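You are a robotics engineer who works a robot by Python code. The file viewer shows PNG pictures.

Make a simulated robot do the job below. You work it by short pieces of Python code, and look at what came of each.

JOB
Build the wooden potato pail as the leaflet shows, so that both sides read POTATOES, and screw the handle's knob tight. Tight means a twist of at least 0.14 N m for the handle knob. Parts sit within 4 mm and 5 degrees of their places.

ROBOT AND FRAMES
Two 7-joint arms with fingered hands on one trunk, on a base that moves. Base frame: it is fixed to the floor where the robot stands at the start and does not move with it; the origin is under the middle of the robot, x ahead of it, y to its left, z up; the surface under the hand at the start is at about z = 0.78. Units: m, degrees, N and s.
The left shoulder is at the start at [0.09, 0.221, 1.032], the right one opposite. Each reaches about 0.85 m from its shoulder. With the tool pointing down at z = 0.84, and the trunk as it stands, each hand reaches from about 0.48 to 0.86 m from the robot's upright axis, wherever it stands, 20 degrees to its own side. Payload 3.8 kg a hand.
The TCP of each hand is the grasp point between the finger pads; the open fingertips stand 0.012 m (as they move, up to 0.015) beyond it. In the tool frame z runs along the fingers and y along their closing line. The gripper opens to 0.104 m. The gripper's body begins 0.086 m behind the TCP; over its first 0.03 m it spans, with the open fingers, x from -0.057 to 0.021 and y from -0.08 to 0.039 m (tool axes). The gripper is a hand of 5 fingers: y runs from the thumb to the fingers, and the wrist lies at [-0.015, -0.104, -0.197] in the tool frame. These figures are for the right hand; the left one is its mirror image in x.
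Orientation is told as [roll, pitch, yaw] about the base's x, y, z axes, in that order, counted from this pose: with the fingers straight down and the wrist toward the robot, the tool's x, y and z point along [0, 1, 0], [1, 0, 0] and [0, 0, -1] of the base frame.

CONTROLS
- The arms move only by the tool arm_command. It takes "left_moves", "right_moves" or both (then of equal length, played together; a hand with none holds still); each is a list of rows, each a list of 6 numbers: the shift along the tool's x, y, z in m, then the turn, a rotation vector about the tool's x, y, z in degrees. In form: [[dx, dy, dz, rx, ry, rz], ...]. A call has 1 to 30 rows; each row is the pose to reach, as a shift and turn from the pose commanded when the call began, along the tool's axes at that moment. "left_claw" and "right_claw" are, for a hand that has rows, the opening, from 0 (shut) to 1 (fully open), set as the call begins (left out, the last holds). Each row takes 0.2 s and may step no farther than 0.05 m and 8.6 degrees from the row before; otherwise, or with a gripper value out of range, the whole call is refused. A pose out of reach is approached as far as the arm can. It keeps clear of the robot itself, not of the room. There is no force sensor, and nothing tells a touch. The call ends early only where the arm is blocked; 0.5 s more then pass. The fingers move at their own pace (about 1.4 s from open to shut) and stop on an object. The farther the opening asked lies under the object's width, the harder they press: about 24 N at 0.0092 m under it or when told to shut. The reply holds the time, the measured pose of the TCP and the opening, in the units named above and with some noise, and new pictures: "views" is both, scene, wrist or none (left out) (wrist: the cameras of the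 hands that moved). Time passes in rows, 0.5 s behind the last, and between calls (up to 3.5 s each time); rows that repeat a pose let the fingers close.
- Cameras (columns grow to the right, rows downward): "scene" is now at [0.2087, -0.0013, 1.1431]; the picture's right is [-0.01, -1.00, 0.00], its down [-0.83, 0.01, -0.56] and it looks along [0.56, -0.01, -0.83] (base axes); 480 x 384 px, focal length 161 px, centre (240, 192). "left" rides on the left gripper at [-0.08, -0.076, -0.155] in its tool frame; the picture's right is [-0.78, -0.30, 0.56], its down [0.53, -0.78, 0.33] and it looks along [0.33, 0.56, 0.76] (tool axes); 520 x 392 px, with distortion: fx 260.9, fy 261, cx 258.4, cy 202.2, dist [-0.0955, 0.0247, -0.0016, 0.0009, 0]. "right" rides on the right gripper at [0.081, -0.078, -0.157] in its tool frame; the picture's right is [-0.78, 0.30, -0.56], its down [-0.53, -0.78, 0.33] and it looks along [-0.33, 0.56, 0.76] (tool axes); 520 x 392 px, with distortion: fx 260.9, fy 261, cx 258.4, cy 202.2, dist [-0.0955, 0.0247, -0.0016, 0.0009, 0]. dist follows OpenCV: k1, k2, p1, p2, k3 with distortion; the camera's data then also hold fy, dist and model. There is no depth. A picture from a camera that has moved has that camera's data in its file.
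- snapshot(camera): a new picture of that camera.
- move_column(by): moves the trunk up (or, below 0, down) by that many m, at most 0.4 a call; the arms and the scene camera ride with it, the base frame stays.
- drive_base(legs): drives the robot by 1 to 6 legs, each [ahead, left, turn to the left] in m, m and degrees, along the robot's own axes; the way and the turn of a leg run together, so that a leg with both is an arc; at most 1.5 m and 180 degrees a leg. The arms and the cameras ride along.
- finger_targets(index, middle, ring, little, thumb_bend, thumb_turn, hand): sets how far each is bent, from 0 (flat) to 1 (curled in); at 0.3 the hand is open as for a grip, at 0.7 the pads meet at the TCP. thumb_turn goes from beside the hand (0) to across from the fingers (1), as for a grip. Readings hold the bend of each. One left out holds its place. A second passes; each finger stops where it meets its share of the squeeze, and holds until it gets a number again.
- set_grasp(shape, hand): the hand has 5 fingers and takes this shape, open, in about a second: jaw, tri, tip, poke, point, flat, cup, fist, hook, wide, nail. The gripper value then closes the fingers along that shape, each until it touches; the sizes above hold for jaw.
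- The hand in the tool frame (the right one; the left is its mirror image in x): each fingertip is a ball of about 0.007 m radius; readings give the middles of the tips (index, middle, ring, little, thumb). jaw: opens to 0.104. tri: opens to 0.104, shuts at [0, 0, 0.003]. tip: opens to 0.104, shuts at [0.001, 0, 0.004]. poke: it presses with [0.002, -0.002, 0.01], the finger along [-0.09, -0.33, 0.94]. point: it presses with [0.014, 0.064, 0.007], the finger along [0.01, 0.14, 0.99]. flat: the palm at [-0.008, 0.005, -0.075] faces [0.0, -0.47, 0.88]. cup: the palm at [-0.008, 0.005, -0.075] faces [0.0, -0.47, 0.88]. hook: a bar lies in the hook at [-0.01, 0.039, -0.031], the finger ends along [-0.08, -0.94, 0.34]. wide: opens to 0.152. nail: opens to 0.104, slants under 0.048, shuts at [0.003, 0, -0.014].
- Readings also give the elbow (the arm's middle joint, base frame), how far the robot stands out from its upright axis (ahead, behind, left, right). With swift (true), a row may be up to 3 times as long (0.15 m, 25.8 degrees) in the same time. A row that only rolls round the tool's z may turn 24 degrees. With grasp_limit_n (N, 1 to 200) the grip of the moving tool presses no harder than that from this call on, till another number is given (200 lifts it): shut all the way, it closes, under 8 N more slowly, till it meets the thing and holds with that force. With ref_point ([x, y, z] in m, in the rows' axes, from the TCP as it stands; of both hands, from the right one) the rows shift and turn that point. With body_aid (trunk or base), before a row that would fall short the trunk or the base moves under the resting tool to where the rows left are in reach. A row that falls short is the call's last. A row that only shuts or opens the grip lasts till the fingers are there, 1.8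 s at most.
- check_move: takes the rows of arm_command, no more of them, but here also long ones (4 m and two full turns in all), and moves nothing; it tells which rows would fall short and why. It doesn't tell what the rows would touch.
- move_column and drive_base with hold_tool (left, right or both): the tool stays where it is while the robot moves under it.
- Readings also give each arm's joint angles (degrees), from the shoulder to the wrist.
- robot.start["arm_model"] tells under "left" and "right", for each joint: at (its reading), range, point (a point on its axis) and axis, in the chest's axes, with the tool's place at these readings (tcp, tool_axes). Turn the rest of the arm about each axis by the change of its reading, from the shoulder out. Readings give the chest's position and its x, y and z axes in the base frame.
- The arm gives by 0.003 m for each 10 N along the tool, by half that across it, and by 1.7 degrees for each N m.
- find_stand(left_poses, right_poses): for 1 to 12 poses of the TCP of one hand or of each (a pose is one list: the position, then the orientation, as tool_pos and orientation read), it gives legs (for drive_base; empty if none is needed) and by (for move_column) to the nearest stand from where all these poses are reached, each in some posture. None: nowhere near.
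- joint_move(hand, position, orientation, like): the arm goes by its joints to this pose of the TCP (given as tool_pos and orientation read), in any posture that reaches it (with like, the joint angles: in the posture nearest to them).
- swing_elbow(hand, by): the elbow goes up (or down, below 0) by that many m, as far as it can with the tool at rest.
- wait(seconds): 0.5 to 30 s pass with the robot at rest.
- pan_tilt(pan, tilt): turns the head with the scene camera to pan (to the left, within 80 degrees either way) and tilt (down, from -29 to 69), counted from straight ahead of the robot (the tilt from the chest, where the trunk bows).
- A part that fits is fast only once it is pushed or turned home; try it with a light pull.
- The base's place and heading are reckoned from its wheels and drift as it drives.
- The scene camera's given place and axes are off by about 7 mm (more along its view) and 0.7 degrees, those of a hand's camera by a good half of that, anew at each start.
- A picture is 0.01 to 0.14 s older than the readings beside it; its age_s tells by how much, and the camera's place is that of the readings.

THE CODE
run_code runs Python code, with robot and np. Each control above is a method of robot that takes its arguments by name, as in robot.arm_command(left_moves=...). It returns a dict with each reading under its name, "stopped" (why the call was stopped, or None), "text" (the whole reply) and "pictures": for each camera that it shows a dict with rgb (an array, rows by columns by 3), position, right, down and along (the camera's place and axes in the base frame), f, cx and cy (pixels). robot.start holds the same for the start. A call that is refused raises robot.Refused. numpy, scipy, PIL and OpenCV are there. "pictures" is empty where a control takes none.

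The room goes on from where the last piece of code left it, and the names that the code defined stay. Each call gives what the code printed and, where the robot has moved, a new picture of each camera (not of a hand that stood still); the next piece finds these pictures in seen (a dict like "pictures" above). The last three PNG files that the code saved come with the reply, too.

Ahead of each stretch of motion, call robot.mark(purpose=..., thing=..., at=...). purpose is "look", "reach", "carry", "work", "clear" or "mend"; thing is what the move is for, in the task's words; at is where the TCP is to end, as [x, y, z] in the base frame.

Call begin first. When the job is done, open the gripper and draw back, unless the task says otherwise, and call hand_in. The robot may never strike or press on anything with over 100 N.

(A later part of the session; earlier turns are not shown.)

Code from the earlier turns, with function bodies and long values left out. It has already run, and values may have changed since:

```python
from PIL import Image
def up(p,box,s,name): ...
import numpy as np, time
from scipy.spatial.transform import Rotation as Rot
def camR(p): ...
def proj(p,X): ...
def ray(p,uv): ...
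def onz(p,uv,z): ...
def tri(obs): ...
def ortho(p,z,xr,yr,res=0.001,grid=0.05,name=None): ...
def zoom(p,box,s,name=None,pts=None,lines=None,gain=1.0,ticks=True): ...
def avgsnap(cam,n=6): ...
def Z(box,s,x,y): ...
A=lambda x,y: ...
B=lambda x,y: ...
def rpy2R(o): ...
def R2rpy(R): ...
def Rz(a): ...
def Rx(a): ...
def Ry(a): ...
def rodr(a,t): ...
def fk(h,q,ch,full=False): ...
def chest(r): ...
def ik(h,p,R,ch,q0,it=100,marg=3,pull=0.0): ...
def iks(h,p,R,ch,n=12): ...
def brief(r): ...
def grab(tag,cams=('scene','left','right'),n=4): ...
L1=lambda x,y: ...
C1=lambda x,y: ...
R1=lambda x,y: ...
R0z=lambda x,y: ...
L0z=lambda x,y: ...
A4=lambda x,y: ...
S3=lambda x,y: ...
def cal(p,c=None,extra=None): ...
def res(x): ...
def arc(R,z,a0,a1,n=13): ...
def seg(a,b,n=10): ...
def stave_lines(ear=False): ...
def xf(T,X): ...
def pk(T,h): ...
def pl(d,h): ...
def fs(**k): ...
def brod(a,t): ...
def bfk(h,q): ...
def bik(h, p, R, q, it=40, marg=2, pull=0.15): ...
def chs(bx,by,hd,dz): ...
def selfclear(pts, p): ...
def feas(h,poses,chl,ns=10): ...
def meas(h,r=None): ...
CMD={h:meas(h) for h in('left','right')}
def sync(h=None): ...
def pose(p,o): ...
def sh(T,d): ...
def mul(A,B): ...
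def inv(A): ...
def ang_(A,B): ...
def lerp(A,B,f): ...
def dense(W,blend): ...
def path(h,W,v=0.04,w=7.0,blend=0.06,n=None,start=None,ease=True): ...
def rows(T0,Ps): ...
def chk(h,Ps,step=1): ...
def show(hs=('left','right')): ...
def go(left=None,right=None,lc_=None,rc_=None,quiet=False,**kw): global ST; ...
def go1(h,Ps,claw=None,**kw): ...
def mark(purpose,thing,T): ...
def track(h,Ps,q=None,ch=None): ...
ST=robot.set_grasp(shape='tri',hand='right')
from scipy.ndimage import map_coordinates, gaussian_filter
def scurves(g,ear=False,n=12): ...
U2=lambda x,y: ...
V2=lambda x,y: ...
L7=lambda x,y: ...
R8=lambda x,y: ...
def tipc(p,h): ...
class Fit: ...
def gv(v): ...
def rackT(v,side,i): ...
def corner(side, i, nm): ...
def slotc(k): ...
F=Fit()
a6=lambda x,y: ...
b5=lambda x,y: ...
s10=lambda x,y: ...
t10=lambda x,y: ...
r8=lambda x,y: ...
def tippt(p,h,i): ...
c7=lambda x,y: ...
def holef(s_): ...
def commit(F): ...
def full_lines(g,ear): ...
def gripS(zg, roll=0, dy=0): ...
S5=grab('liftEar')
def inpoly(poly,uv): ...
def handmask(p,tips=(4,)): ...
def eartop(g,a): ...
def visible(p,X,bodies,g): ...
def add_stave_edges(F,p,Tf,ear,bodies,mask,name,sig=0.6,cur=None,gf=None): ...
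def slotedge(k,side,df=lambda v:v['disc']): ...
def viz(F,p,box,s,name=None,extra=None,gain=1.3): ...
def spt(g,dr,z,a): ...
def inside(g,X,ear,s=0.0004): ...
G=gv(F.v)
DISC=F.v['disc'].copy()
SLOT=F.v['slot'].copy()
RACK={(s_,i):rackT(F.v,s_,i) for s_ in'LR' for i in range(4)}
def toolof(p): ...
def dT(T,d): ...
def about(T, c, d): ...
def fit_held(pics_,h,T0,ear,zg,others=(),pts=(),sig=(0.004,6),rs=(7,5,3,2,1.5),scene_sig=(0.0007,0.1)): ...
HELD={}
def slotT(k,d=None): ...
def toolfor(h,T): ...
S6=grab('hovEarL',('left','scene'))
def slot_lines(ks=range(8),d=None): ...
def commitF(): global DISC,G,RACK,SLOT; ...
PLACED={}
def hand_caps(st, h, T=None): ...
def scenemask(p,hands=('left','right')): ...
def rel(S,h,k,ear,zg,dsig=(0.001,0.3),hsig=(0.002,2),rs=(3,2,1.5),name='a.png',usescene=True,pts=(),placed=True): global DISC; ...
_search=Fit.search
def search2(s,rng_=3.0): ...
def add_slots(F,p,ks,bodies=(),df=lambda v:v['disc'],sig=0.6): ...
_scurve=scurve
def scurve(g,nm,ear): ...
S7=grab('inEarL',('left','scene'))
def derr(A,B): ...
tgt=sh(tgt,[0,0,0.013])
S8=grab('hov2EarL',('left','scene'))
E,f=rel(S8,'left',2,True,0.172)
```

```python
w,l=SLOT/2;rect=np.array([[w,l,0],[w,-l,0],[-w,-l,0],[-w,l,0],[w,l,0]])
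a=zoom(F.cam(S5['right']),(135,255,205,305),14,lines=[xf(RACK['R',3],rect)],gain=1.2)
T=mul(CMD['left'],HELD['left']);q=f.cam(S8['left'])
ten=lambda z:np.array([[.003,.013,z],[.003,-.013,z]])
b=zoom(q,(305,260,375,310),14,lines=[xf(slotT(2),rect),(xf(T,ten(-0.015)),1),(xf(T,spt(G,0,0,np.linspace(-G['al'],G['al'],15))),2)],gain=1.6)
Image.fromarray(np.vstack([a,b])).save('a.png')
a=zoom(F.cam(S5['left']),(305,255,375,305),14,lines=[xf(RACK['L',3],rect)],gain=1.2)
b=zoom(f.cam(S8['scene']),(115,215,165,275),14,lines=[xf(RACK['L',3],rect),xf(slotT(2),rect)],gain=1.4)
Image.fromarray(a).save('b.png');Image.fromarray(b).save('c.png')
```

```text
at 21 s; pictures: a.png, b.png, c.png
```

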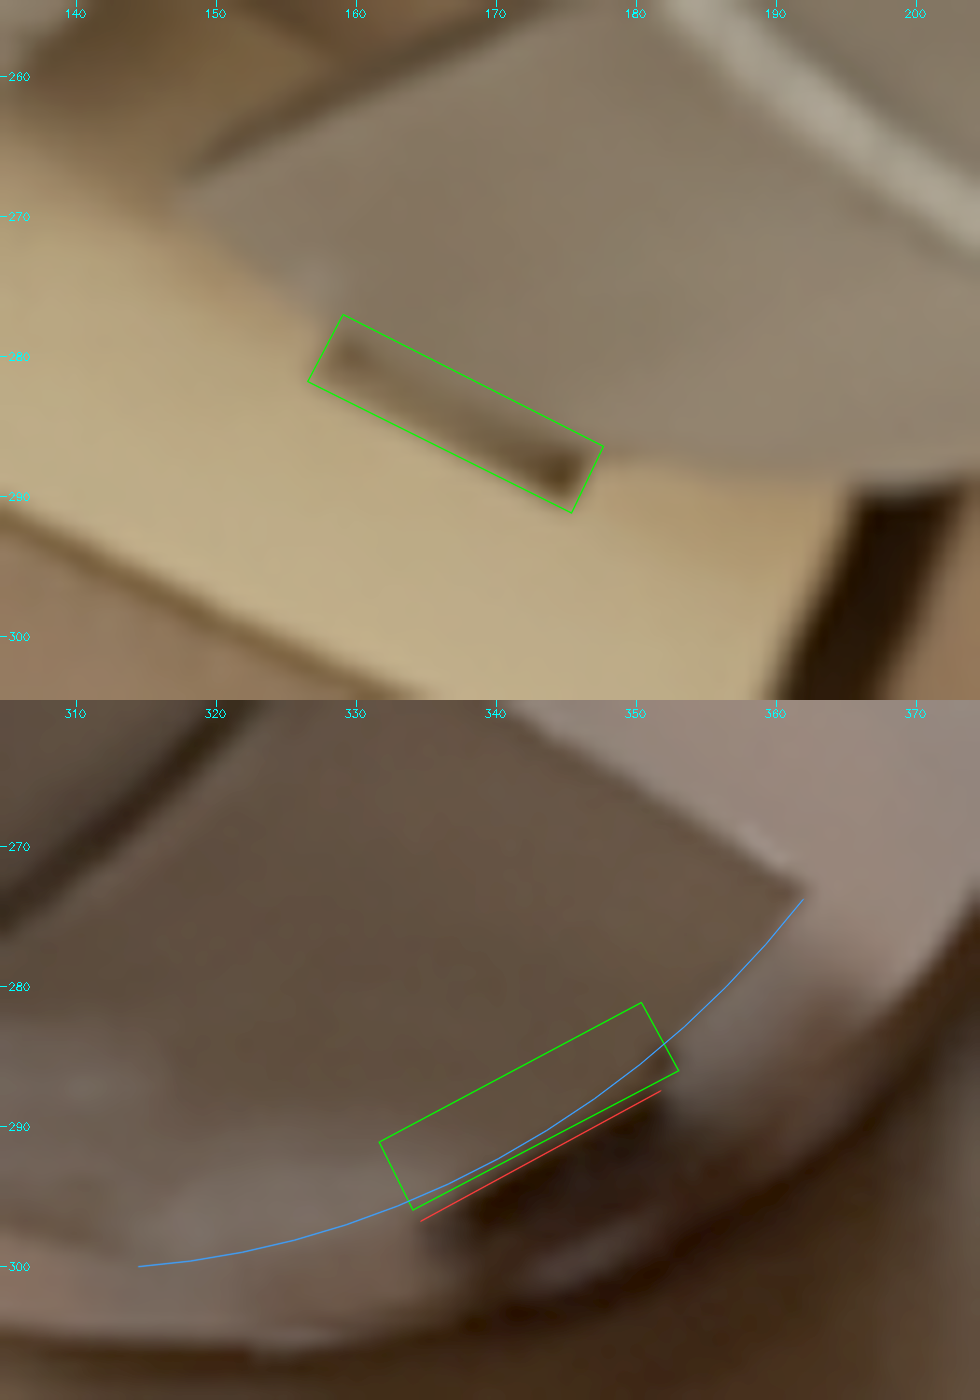

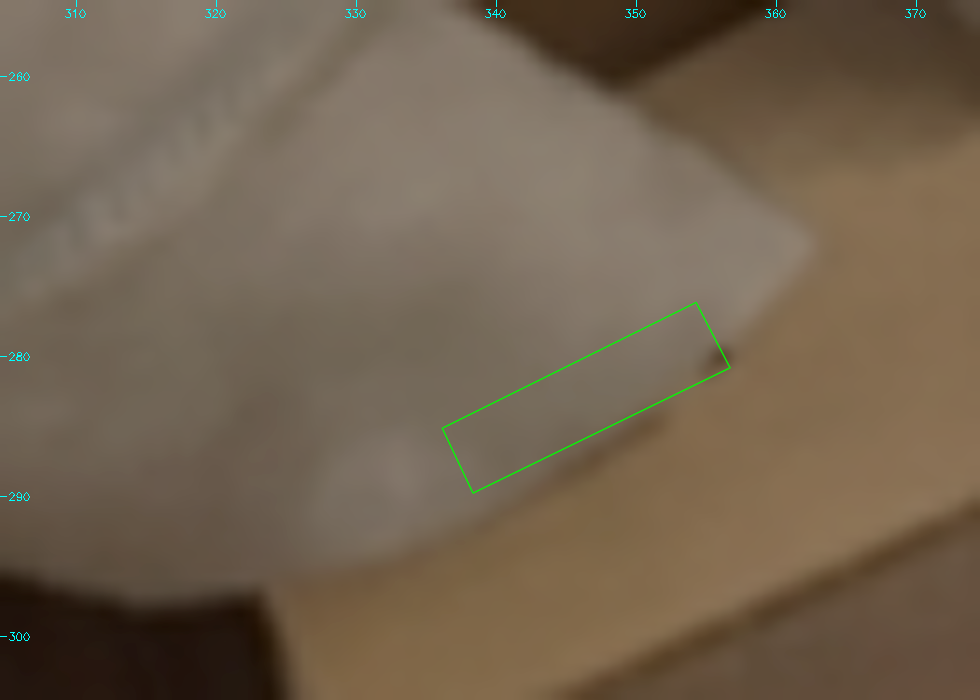

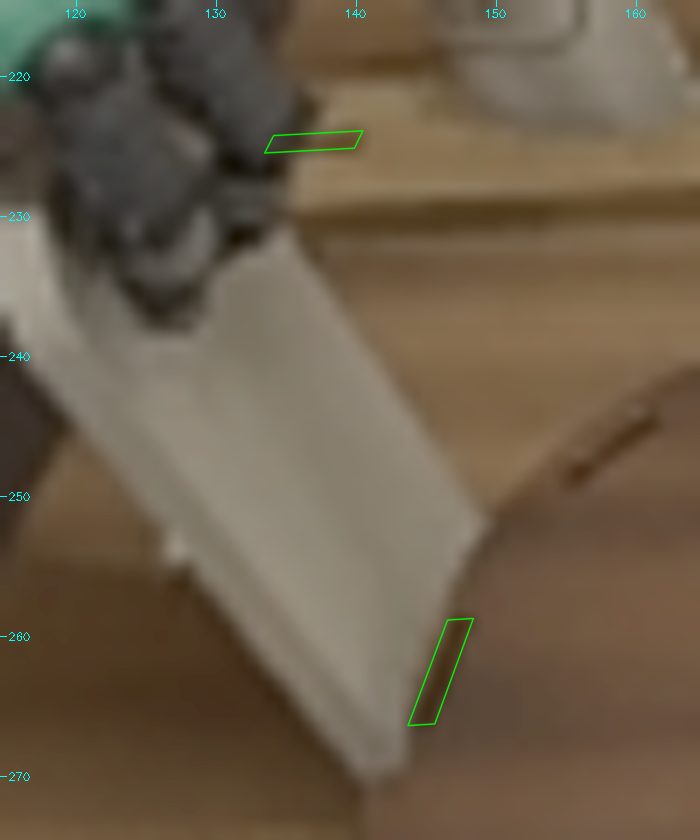

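```python
def atslot(h,k,up,out=0,tang=0): return toolfor(h,mul(slotT(k),(np.array([out,tang,up]),np.eye(3))))
a=atslot('left',2,0.0195,-0.0003);tgt=atslot('left',2,0.010,-0.0003)
mark('carry','left tall stave',tgt)
go(left=[lerp(CMD['left'],a,.6),a]+path('left',[tgt],v=0.003,start=a,ease=False))
S9=grab('in2EarL',('left','scene'))
E,f=rel(S9,'left',2,True,0.172)
print('cam-tool vs cmd',derr(toolof(S9['left']),tgt),'fit',derr(CMD['left'],tgt));CMD['left']=tgt
```

```text
t 23.0 stopped None base [-0.0002, -0.0001, -0.2] chest [-0.0203, 0.0001, 1.2734]
  left [0.3925, 0.3452, 0.9878] [-0.9, -1.2, -90.4] open 0.0015 err mm [1.1 2.5 1.2] deg [ 0.1  0.2 -0. ] q [32.5, 75.9, -35.8, 95.2, 115.4, -80.1, -81.4]
in slot frame (out,tang,up) mm [ 0.5 -0.6  9.9] deg [ 0.1  0.3 -0. ] | shift in hand [-0.8 -0.1 -0.2] [-0.1  0.3  0.1] | disc moved [-0.3 -0.3  0.2] 0.09 | rms 0.45 med 0.30 sd [0.5 0.5 0.7]

cam-tool vs cmd (array([0.3, 1.2, 0.5]), array([-0.06,  0.21, -0.08])) fit (array([0.5, 1.5, 0.4]), array([-0.05,  0.17, -0.05]))
at 23 s; pictures: scene, left, a.png
```

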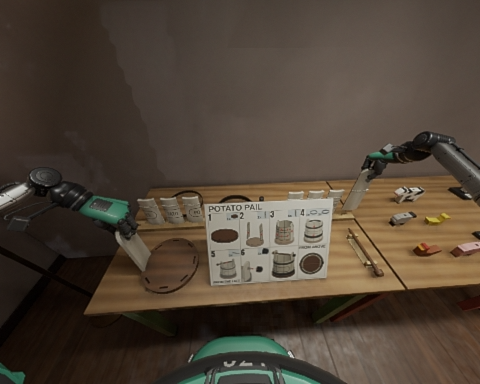

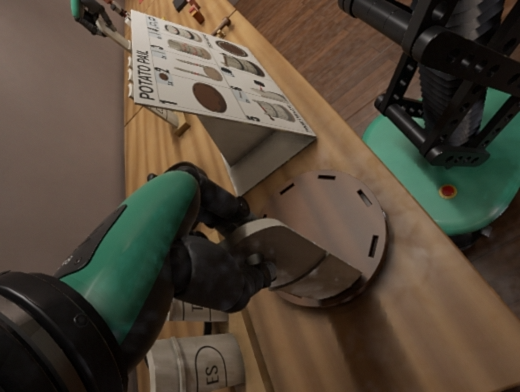

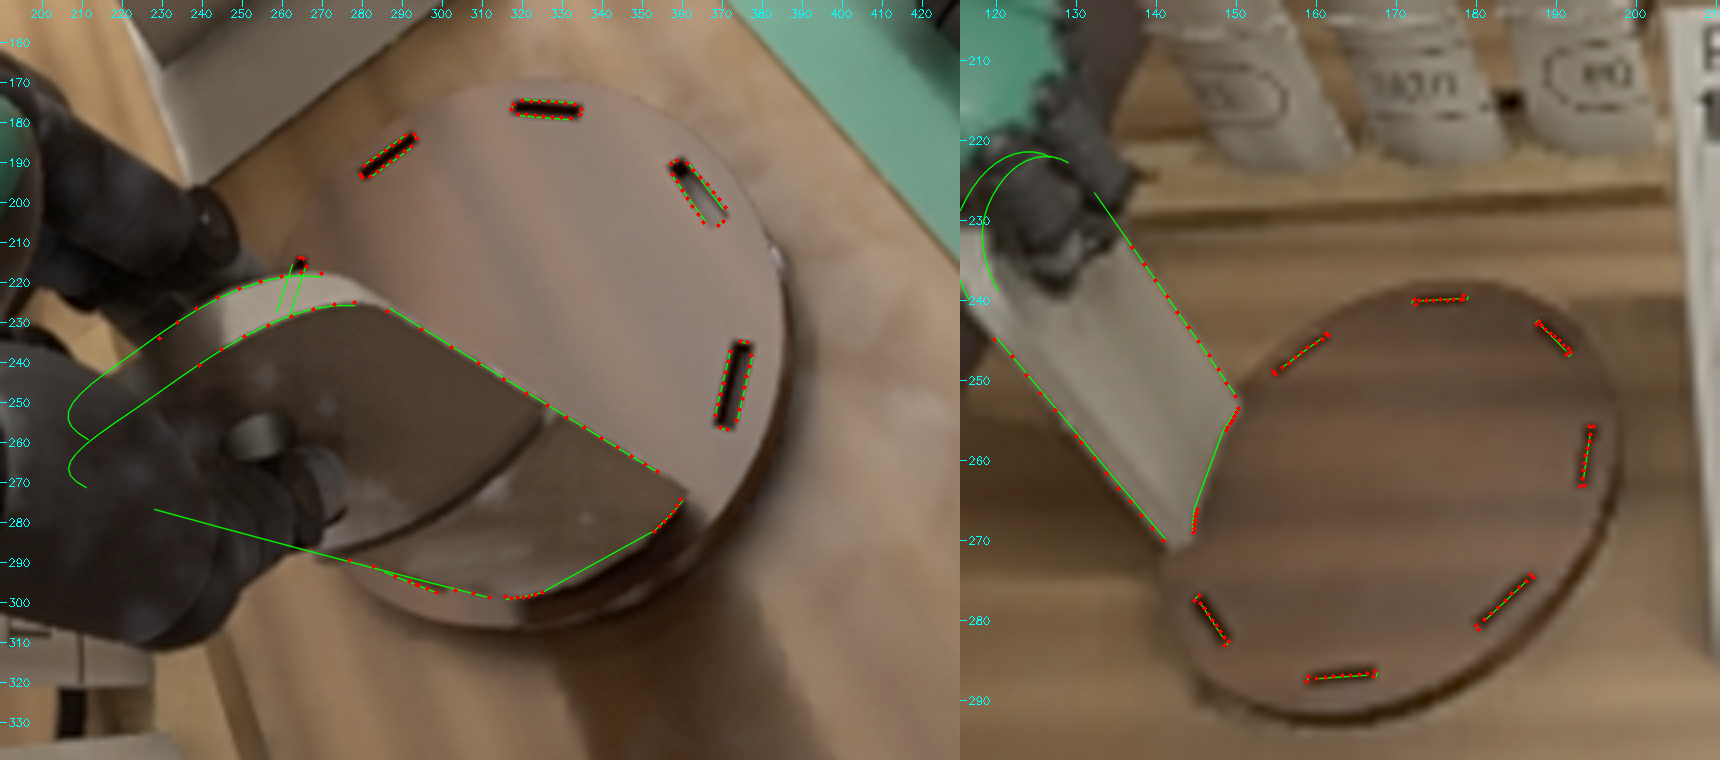

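```python
cur=atslot('left',2,0.0099);tgt=(CMD['left'][0]+[0,0,-0.0175],CMD['left'][1])
mark('work','left tall stave',tgt)
go(left=path('left',[tgt],v=0.004,ease=False))
S10=grab('pressEarL',('left','scene'))
E,f=rel(S10,'left',2,True,0.172)
print('cam-tool vs cmd',derr(toolof(S10['left']),tgt),'fit',derr(CMD['left'],tgt));CMD['left']=tgt
print(ST['left_fingertips'])
```

```text
t 24.5 stopped None base [-0.0002, -0.0001, -0.2] chest [-0.0215, -0.001, 1.2734]
  left [0.392, 0.3416, 0.9786] [-0.5, -1.3, -90.4] open 0.0016 err mm [ 0.6 -1.1  9.5] deg [-0.  -0.2  0. ] q [31.7, 75.2, -36.1, 94.8, 114.8, -79.0, -82.1]
in slot frame (out,tang,up) mm [ 0.1 -0.4  2.1] deg [ 0.2 -0.4 -0.2] | shift in hand [2.2 1.3 1.2] [ 0.4 -0.8 -0.2] | disc moved [ 0.2 -0.2 -0.2] 0.03 | rms 0.44 med 0.28 sd [0.5 0.5 0.7]

cam-tool vs cmd (array([ 0.7, -1.3,  8.4]), array([-0.08, -0.16, -0.02])) fit (array([ 0.8, -1.1,  8.6]), array([-0.1 , -0.18,  0.02]))
[[-0.0083, 0.0059, 0.0036], [0.0101, 0.0055, 0.0045], [0.0253, -0.0036, -0.0663], [0.0374, -0.0058, -0.071], [0.0008, -0.0132, 0.0012]]
at 24 s; pictures: scene, left, a.png
```

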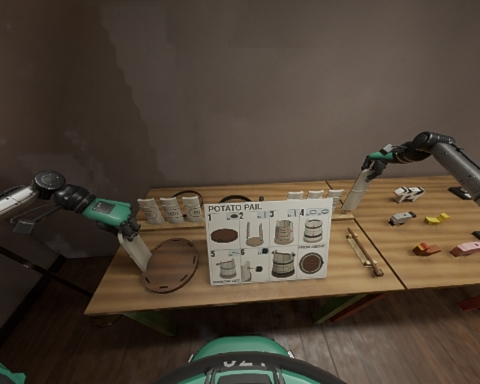

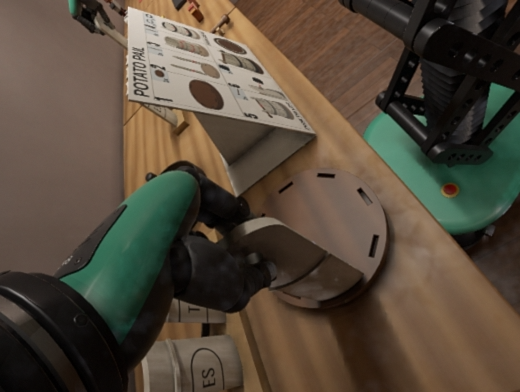

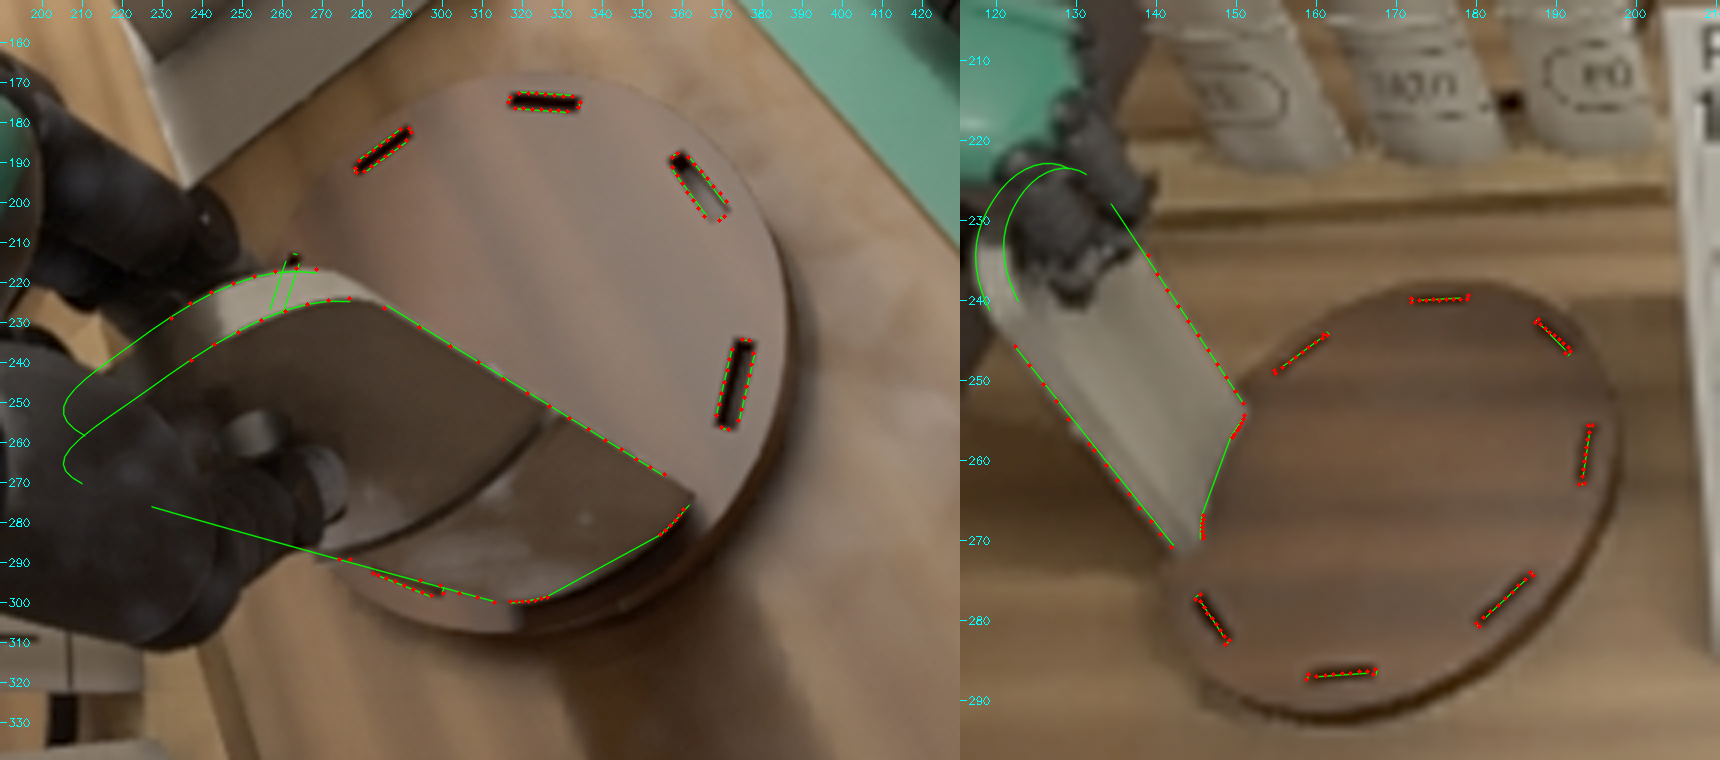

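```python
def liftT(k,lam,d=None):
    # base tilted so that slot k rises by lam (pivot: the far rim)
    d=DISC if d is None else d;S=slotT(k,d);piv=d[:3]-S[1][:,0]*0.103-[0,0,0.018];R=Rot.from_rotvec(-S[1][:,1]*lam/0.1935).as_matrix();return (piv-R@piv,R)
def pullcheck(S,h,k,ear,zg,name='a.png'):
    p=S[h];T0=mul(toolof(p),HELD[h]);f=Fit()
    f.add('d',np.zeros(6),np.r_[[.002]*3,[np.radians(2)]*3]);f.add('disc',DISC,[.001,.001,1e-5,.3,1e-6]);f.add('slot',SLOT,1e-6);f.add('lam',0.002,0.01)
    Tf=lambda v:about(T0,[0,0,zg],v['d']);Lf=lambda v:liftT(k,v['lam'][0],v['disc']);ps=[p,S['scene']]
    Pf=lambda j:lambda v:mul(Lf(v),slotT(j,v['disc']))
    for q in ps:f.pic(q,(0.0004,0.06))
    for r_ in(3,2,1.5):
        f.terms=[];bod=[(Tf(f.v),ear)]+[(Pf(j)(f.v),PLACED[j]['ear']) for j in PLACED if j!=k]
        for q in ps:
            s_=q['cam']=='scene';m=scenemask(q) if s_ else handmask(q)
            add_stave_edges(f,q,Tf,ear,bod,m,'held',sig=0.6,gf=lambda v:G,cur=['bot','ibot','oA','oB','iA','iB','to','ti']+([] if ear else['tA','tB']))
            n0=len(f.terms);add_slots(f,q,[j for j in range(8) if j not in PLACED and j!=k],bod)
            for t in f.terms[n0:]:t['fn']=(lambda fn:lambda v:xf(Lf(v),fn(v)))(t['fn'])
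            for j in PLACED:
                if j!=k:add_stave_edges(f,q,Pf(j),PLACED[j]['ear'],bod,m if s_ else handmask(q,(0,1,4)),'pl',sig=0.9,gf=lambda v:G,cur=['bot','ibot','to','ti']+([] if (j+1)%8 in PLACED or (j+1)%8==k else['oB','iB'])+([] if (j-1)%8 in PLACED or (j-1)%8==k else['oA','iA']))
        f.search(r_);f.solve(2)
    E=mul(inv(Pf(k)(f.v)),Tf(f.v));print(f'base lifted {f.v["lam"][0]*1e3:.1f} +-{f.sd["lam"][0]*1e3:.1f} mm; stave in slot frame {np.round(E[0]*1e3,1)} {np.round(np.degrees(Rot.from_matrix(E[1]).as_rotvec()),1)}; base shift {np.round((f.v["disc"]-DISC)[:2]*1e3,1)} {f.v["disc"][3]-DISC[3]:.2f}')
    if name:
        im=viz(f,p,(190,150,430,340) if h=='left' else (90,150,330,340),4);c=proj(cal(ps[1]),[DISC[0],DISC[1],0.88]);x0=int(np.clip(c[0]-47,0,480-95));y0=int(np.clip(c[1]-47,0,384-95))
        Image.fromarray(np.hstack([im,viz(f,ps[1],(x0,y0,x0+95,y0+95),8)])).save(name)
    return f
pullcheck(S10,'left',2,True,0.172,None)
seat=sh(CMD['left'],[0,0,0.0085]);tgt=sh(seat,[0,0,0.006])
go(left=path('left',[tgt],v=0.005,ease=False))
S11=grab('pullEarL',('left','scene'))
pullcheck(S11,'left',2,True,0.172);print('cam-tool vs cmd',derr(toolof(S11['left']),tgt))
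a=np.hstack([zoom(S[c],b,s,gain=1.5) for S in(S10,S11) for c,b,s in[('left',(290,240,390,320),7)]]);b=np.hstack([zoom(S['scene'],(120,230,190,300),10,gain=1.4) for S in(S10,S11)])
Image.fromarray(np.vstack([a,b])).save('b.png')
```

```text
base lifted -0.3 +-0.8 mm; stave in slot frame [ 0.1 -0.3  2.5] [ 0.2 -0.5 -0.3]; base shift [ 0.  -0.1] 0.00
t 25.6 stopped None base [-0.0002, -0.0001, -0.2] chest [-0.0196, -0.0006, 1.273]
  left [0.3929, 0.3449, 0.9858] [-0.5, -1.2, -90.4] open 0.0015 err mm [1.5 2.2 2.2] deg [ 0.1 -0.2  0. ] q [31.9, 75.8, -35.5, 95.3, 115.3, -79.6, -81.7]
base lifted -0.2 +-0.9 mm; stave in slot frame [ 0.6 -0.2  8.7] [ 0.4  0.1 -2. ]; base shift [0.3 0.8] 0.01
cam-tool vs cmd (array([1.3, 1.9, 1.6]), array([ 0.02, -0.24,  0.02]))
at 26 s; pictures: scene, left, a.png, b.png
```

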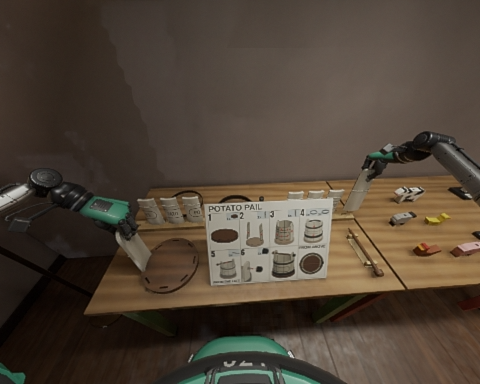

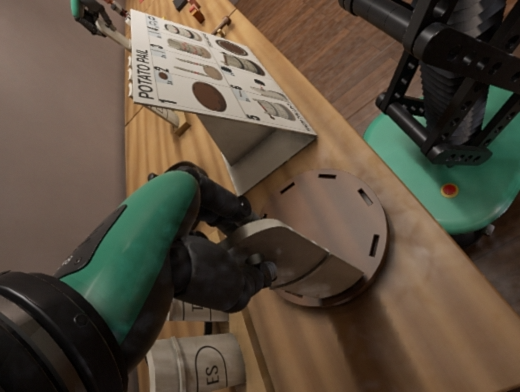

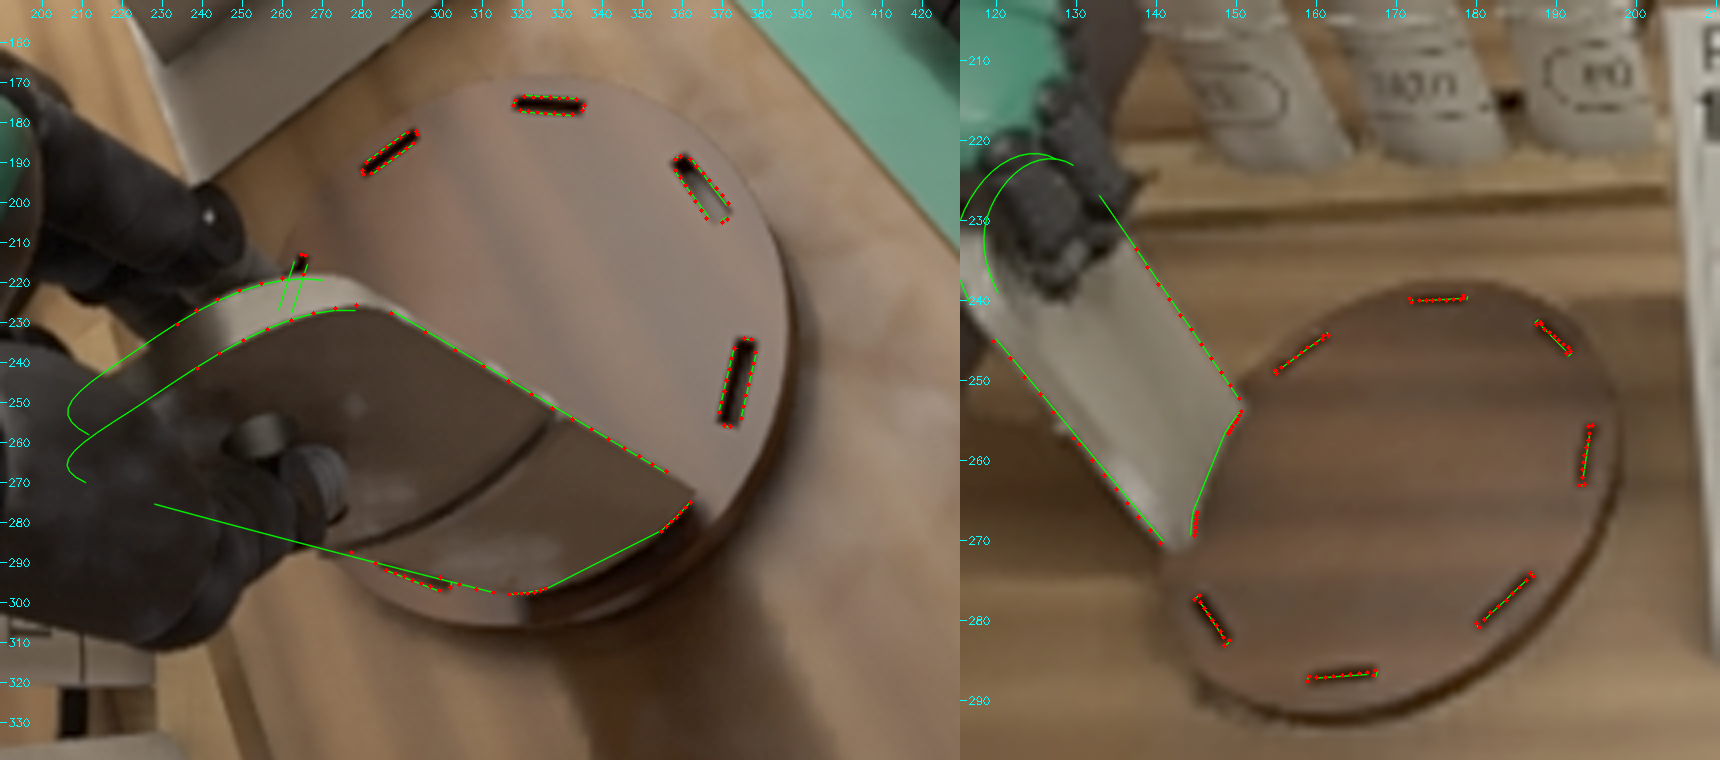

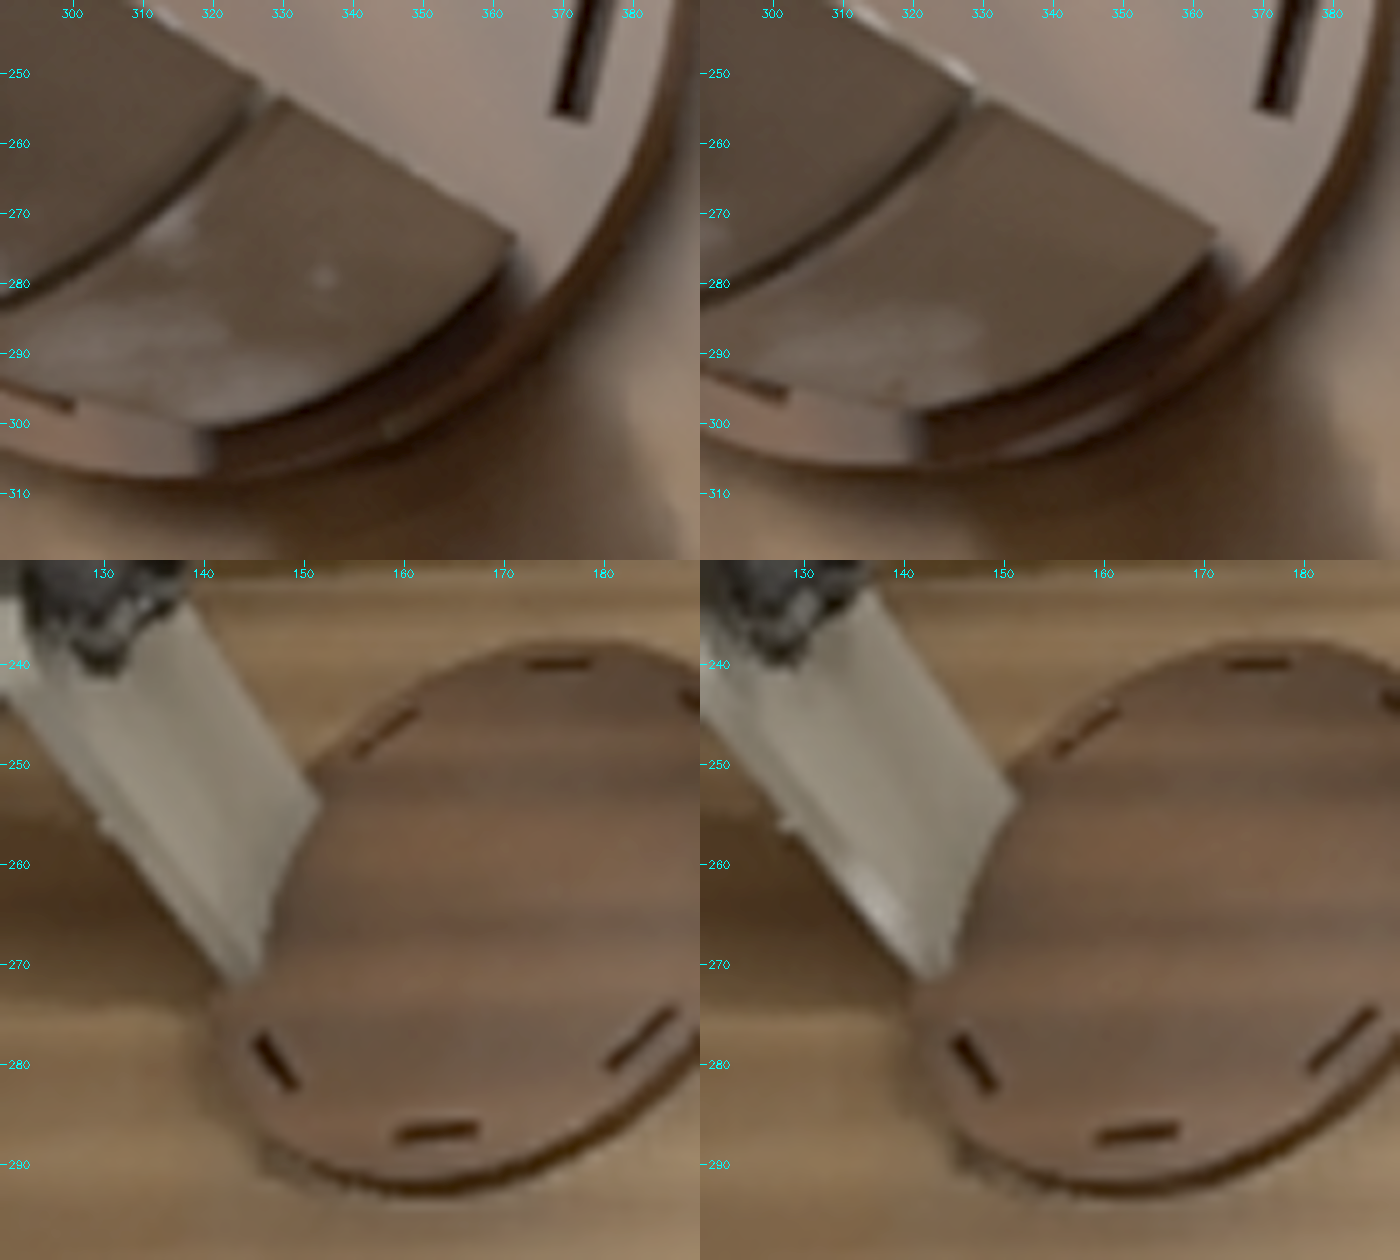

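```python
tgt=sh(CMD['left'],[0,0,0.011])
mark('mend','left tall stave',tgt)
go(left=path('left',[tgt],v=0.006,ease=False))
S12=grab('clrEarL',('left','scene'))
E,f=rel(S12,'left',2,True,0.172);print('cam-tool vs cmd',derr(toolof(S12['left']),tgt),'fit',derr(CMD['left'],tgt))
print(HELD['left'][0])
```

```text
t 26.5 stopped None base [-0.0002, -0.0001, -0.2] chest [-0.0193, -0.0003, 1.2731]
  left [0.392, 0.3436, 0.9963] [-0.4, -1.3, -90.3] open 0.0014 err mm [0.6 0.9 1.7] deg [-0.  -0.3  0.1] q [32.4, 76.5, -34.9, 95.9, 115.8, -80.3, -80.9]
in slot frame (out,tang,up) mm [ 1.6  0.8 19. ] deg [ 0.5 -0.  -1.5] | shift in hand [-0.7  1.3 -0.5] [ 0.3  0.4 -1.4] | disc moved [0.5 0.2 0. ] -0.09 | rms 0.56 med 0.32 sd [0.5 0.5 0.7]

cam-tool vs cmd (array([1.4, 1.1, 0.5]), array([-0.07, -0.19,  0.01])) fit (array([1.3, 1.2, 0.5]), array([-0.09, -0.2 ,  0.03]))
[-0.001  -0.0173  0.1748]
at 26 s; pictures: scene, left, a.png
```

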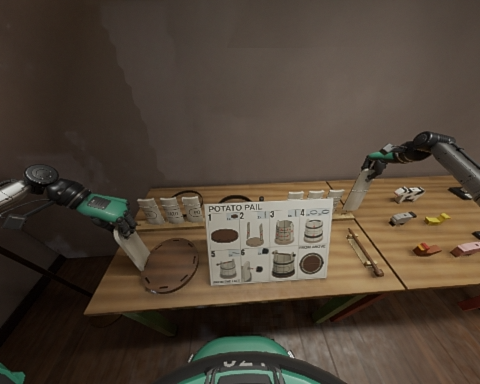

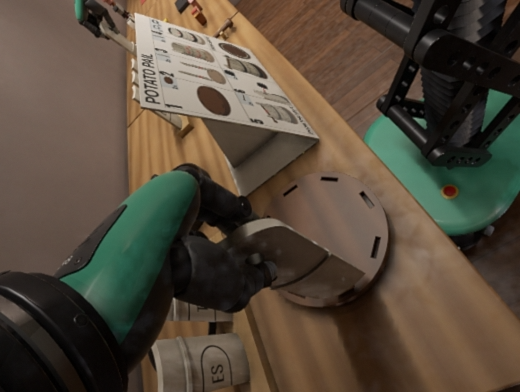

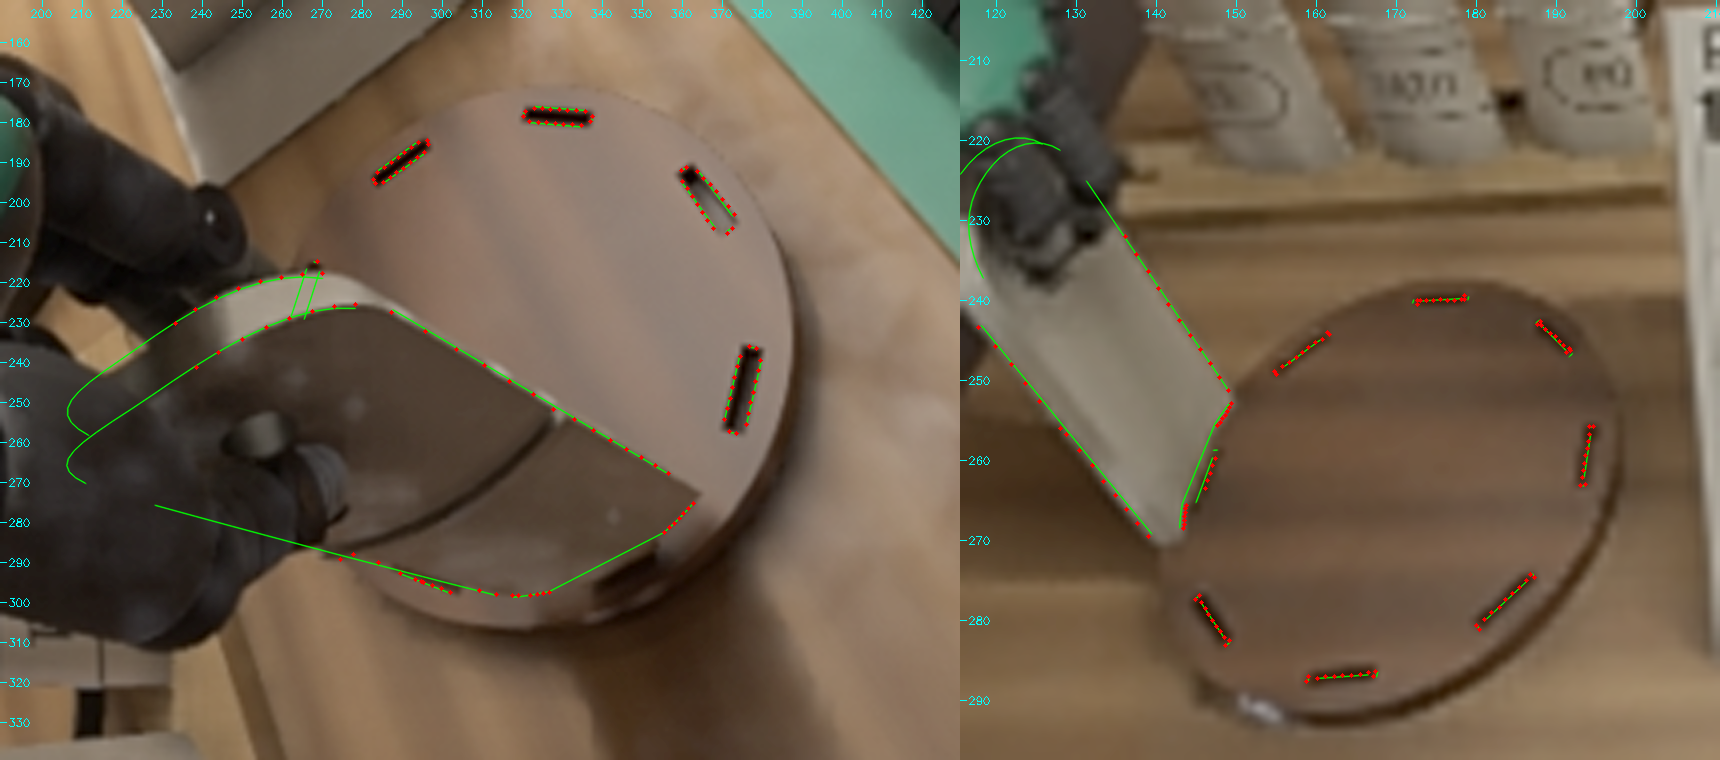

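```python
def enter(h,k,ear,zg,tag,out=-0.0004,tang=0,up0=0.0185,up1=0.010,**kw):
    a=atslot(h,k,up0,out,tang);tgt=atslot(h,k,up1,out,tang)
    n=max(2,int(np.ceil(np.linalg.norm(a[0]-CMD[h][0])/0.004)),int(np.ceil(ang_(a[1],CMD[h][1])/3)))
    go1(h,[lerp(CMD[h],a,(i+1)/n) for i in range(n)]+path(h,[tgt],v=0.003,start=a,ease=False),quiet=True)
    S=grab(tag,(h,'scene'));E,f=rel(S,h,k,ear,zg,**kw);print('fit vs cmd',derr(CMD[h],tgt));act=CMD[h];CMD[h]=tgt
    return E,act,S
def press(h,k,ear,zg,tag,E,act,depth=0.012,**kw):
    tgt=(np.r_[CMD[h][0][:2],act[0][2]-E[0][2]-depth],CMD[h][1])
    go1(h,path(h,[tgt],v=0.0045,ease=False),quiet=True)
    S=grab(tag,(h,'scene'));E,f=rel(S,h,k,ear,zg,**kw);print('fit vs cmd',derr(CMD[h],tgt),'tool z',CMD[h][0][2]);act=CMD[h];CMD[h]=tgt
    return E,act,S
mark('carry','left tall stave',atslot('left',2,0.01))
E,act,S=enter('left',2,True,0.172,'in3EarL')
if E[0][2]<0.0125:
    mark('work','left tall stave',atslot('left',2,0))
    E,act,S13=press('left',2,True,0.172,'press2EarL',E,act,0.013)
    print(ST['left_fingertips'])
```

```text
in slot frame (out,tang,up) mm [-1.6 -0.6 16.6] deg [-0.3 -0.2  0.9] | shift in hand [0.7 0.2 1. ] [-0.  -0.2  1.2] | disc moved [-0.4 -0.1  0.3] 0.09 | rms 0.55 med 0.31 sd [0.5 0.5 0.7]

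fit vs cmd (array([-0.5, -1.8,  6. ]), array([-0.04, -0.27, -0.24]))
at 28 s; pictures: scene, left, a.png
```

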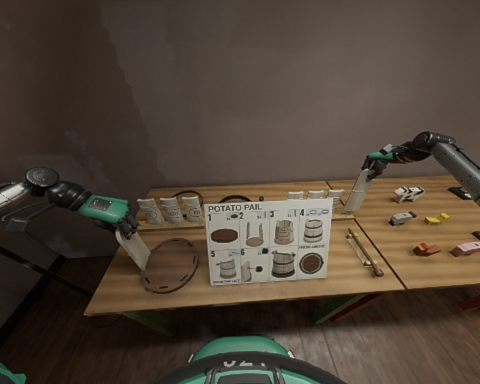

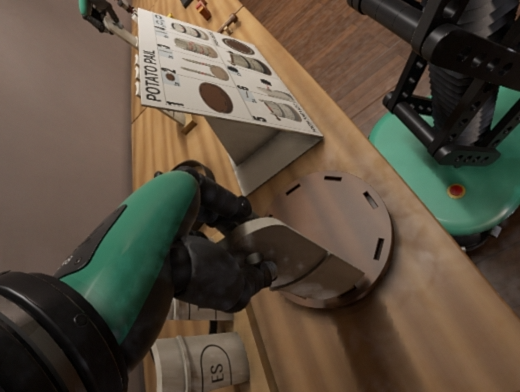

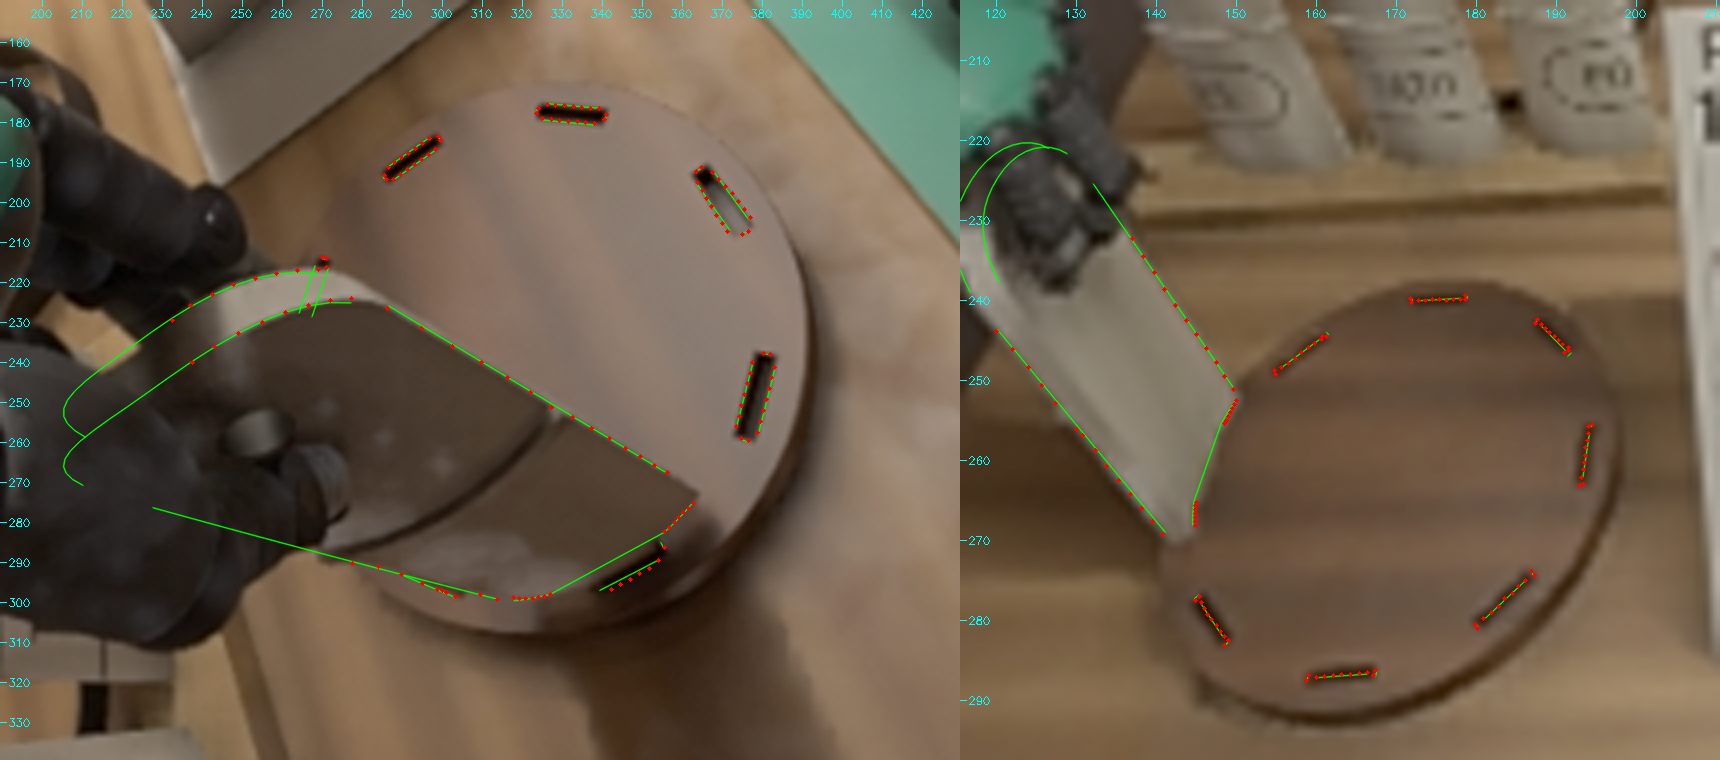

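```python
def offs(T,k,out=0,tang=0,up=0): return sh(T,slotT(k)[1]@[out,tang,up])
c=CMD['left'];mark('mend','left tall stave',c)
Ps=[offs(c,2,0.0005,0,0.003),offs(c,2,0.0015,0,0.005),offs(c,2,0.003,0,0.005),offs(c,2,0.0042,0,0.0048),offs(c,2,0.003,0,0.0035),offs(c,2,0.001,0,0.002),offs(c,2,0.0007,0,0.0)]
go(left=Ps,quiet=True);tgt=CMD['left']
S=grab('in4EarL',('left','scene'));E,f=rel(S,'left',2,True,0.172);act=CMD['left'];CMD['left']=tgt;print('fit vs cmd',derr(act,tgt))
if E[0][2]<0.0125:
    mark('work','left tall stave',atslot('left',2,0))
    E,act,S13=press('left',2,True,0.172,'press2EarL',E,act,0.013)
    print(ST['left_fingertips'])
```

```text
in slot frame (out,tang,up) mm [-1.1 -0.3 16.1] deg [-0.2 -0.2  2.8] | shift in hand [-0.3  0.6 -0.4] [ 0.1 -0.   2. ] | disc moved [ 0.   0.3 -0. ] 0.07 | rms 0.46 med 0.31 sd [0.5 0.5 0.7]

fit vs cmd (array([-0.3, -1.4,  5.8]), array([-0.  , -0.28, -0.19]))
at 30 s; pictures: scene, a.png
```

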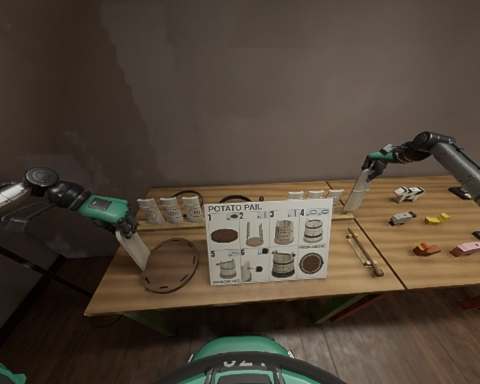

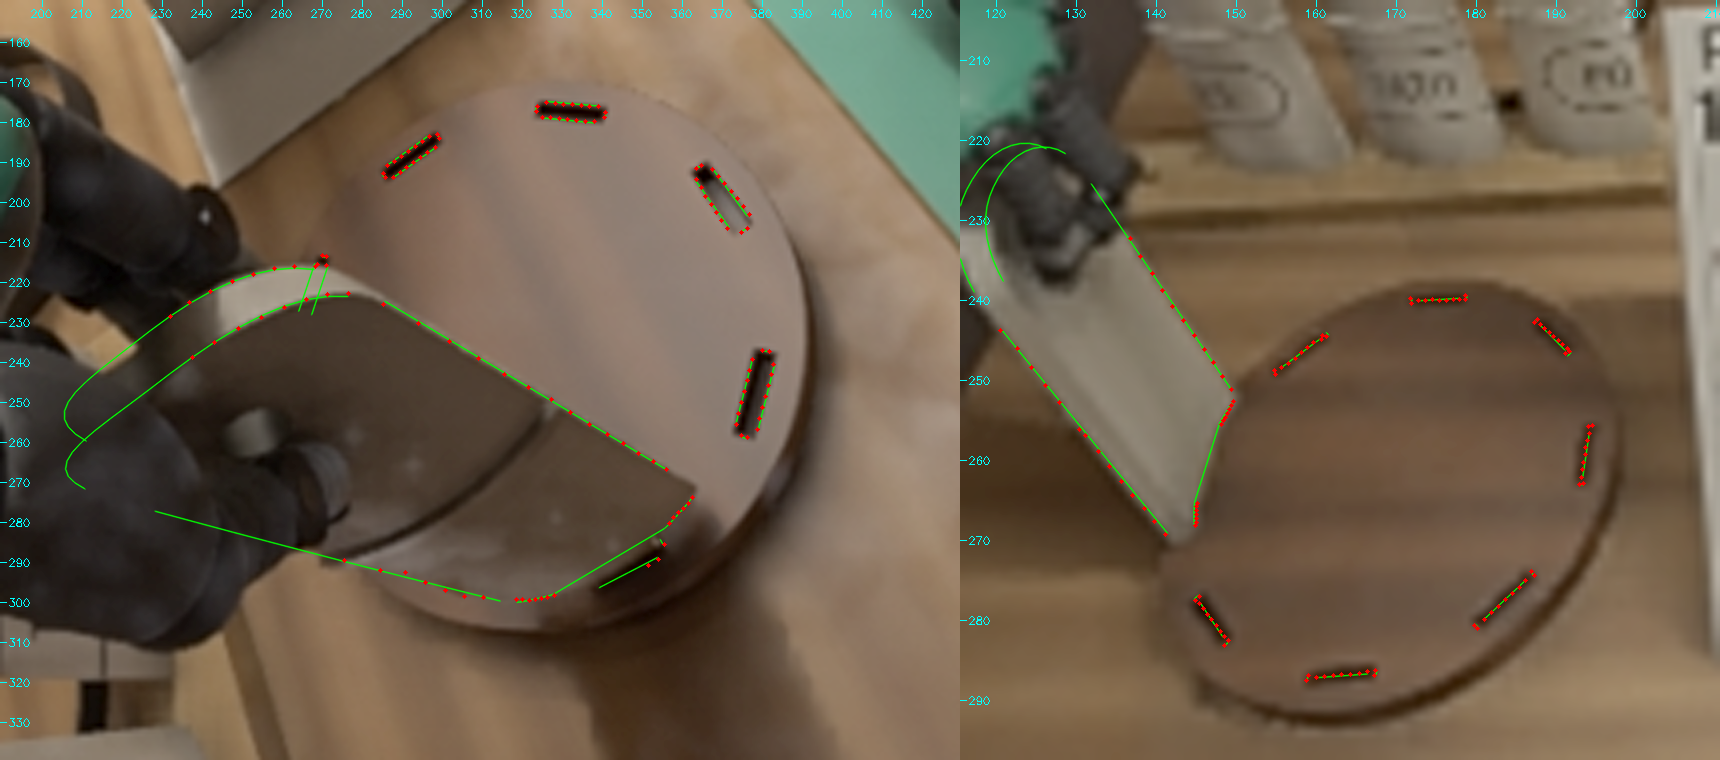

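```python
c=CMD['left'];a=offs(c,2,0,0,0.022);tgt=offs(c,2,0,0,0.0105)
mark('mend','left tall stave',tgt)
go(left=path('left',[a],v=0.008,ease=False)+path('left',[tgt],v=0.005,start=a,ease=False),quiet=True)
S=grab('hov5EarL',('left','scene'));E,f=rel(S,'left',2,True,0.172);act=CMD['left'];print('fit vs cmd',derr(act,tgt),derr(toolof(S['left']),tgt),derr(meas('left'),tgt))
def tenview(S,f,h,k,name='b.png'):
    T=mul(CMD[h],HELD[h]);q=f.cam(S[h]);c=proj(q,slotT(k)[0]);box=(c[0]-25,c[1]-18,c[0]+25,c[1]+18)
    a=zoom(q,box,14,gain=1.8);b=zoom(q,box,14,lines=[xf(slotT(k),rect),(xf(T,ten(-0.015)),1)],gain=1.8);Image.fromarray(np.hstack([a,b])).save(name)
tenview(S,f,'left',2)
ps=[robot.snapshot(camera='left')['pictures']['left'] for i in range(5)];print([np.round(p['position']*1e3,2).tolist() for p in ps],[p['age_s'] for p in ps])
```

```text
in slot frame (out,tang,up) mm [-0.9 -1.9 18.8] deg [-1.1  0.5  4.7] | shift in hand [-2.4 -2.7 -0.9] [-1.2  0.8  1.7] | disc moved [ 0.1  0.8 -0.2] -0.09 | rms 0.46 med 0.29 sd [0.6 0.5 0.7]

fit vs cmd (array([-0.6,  1.7, -1.1]), array([ 0.  , -0.01, -0.2 ])) (array([-0.7,  2.1, -1.4]), array([ 0.08,  0.01, -0.21])) (array([-1.2, -0.1, -1.3]), array([ 0.07,  0.13, -0.2 ]))
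[[309.9, 423.3, 1148.5], [309.9, 423.3, 1148.5], [309.9, 423.3, 1148.5], [309.9, 423.3, 1148.5], [309.9, 423.3, 1148.5]] [0.042, 0.042, 0.042, 0.042, 0.042]
at 31 s; pictures: scene, left, a.png, b.png
```

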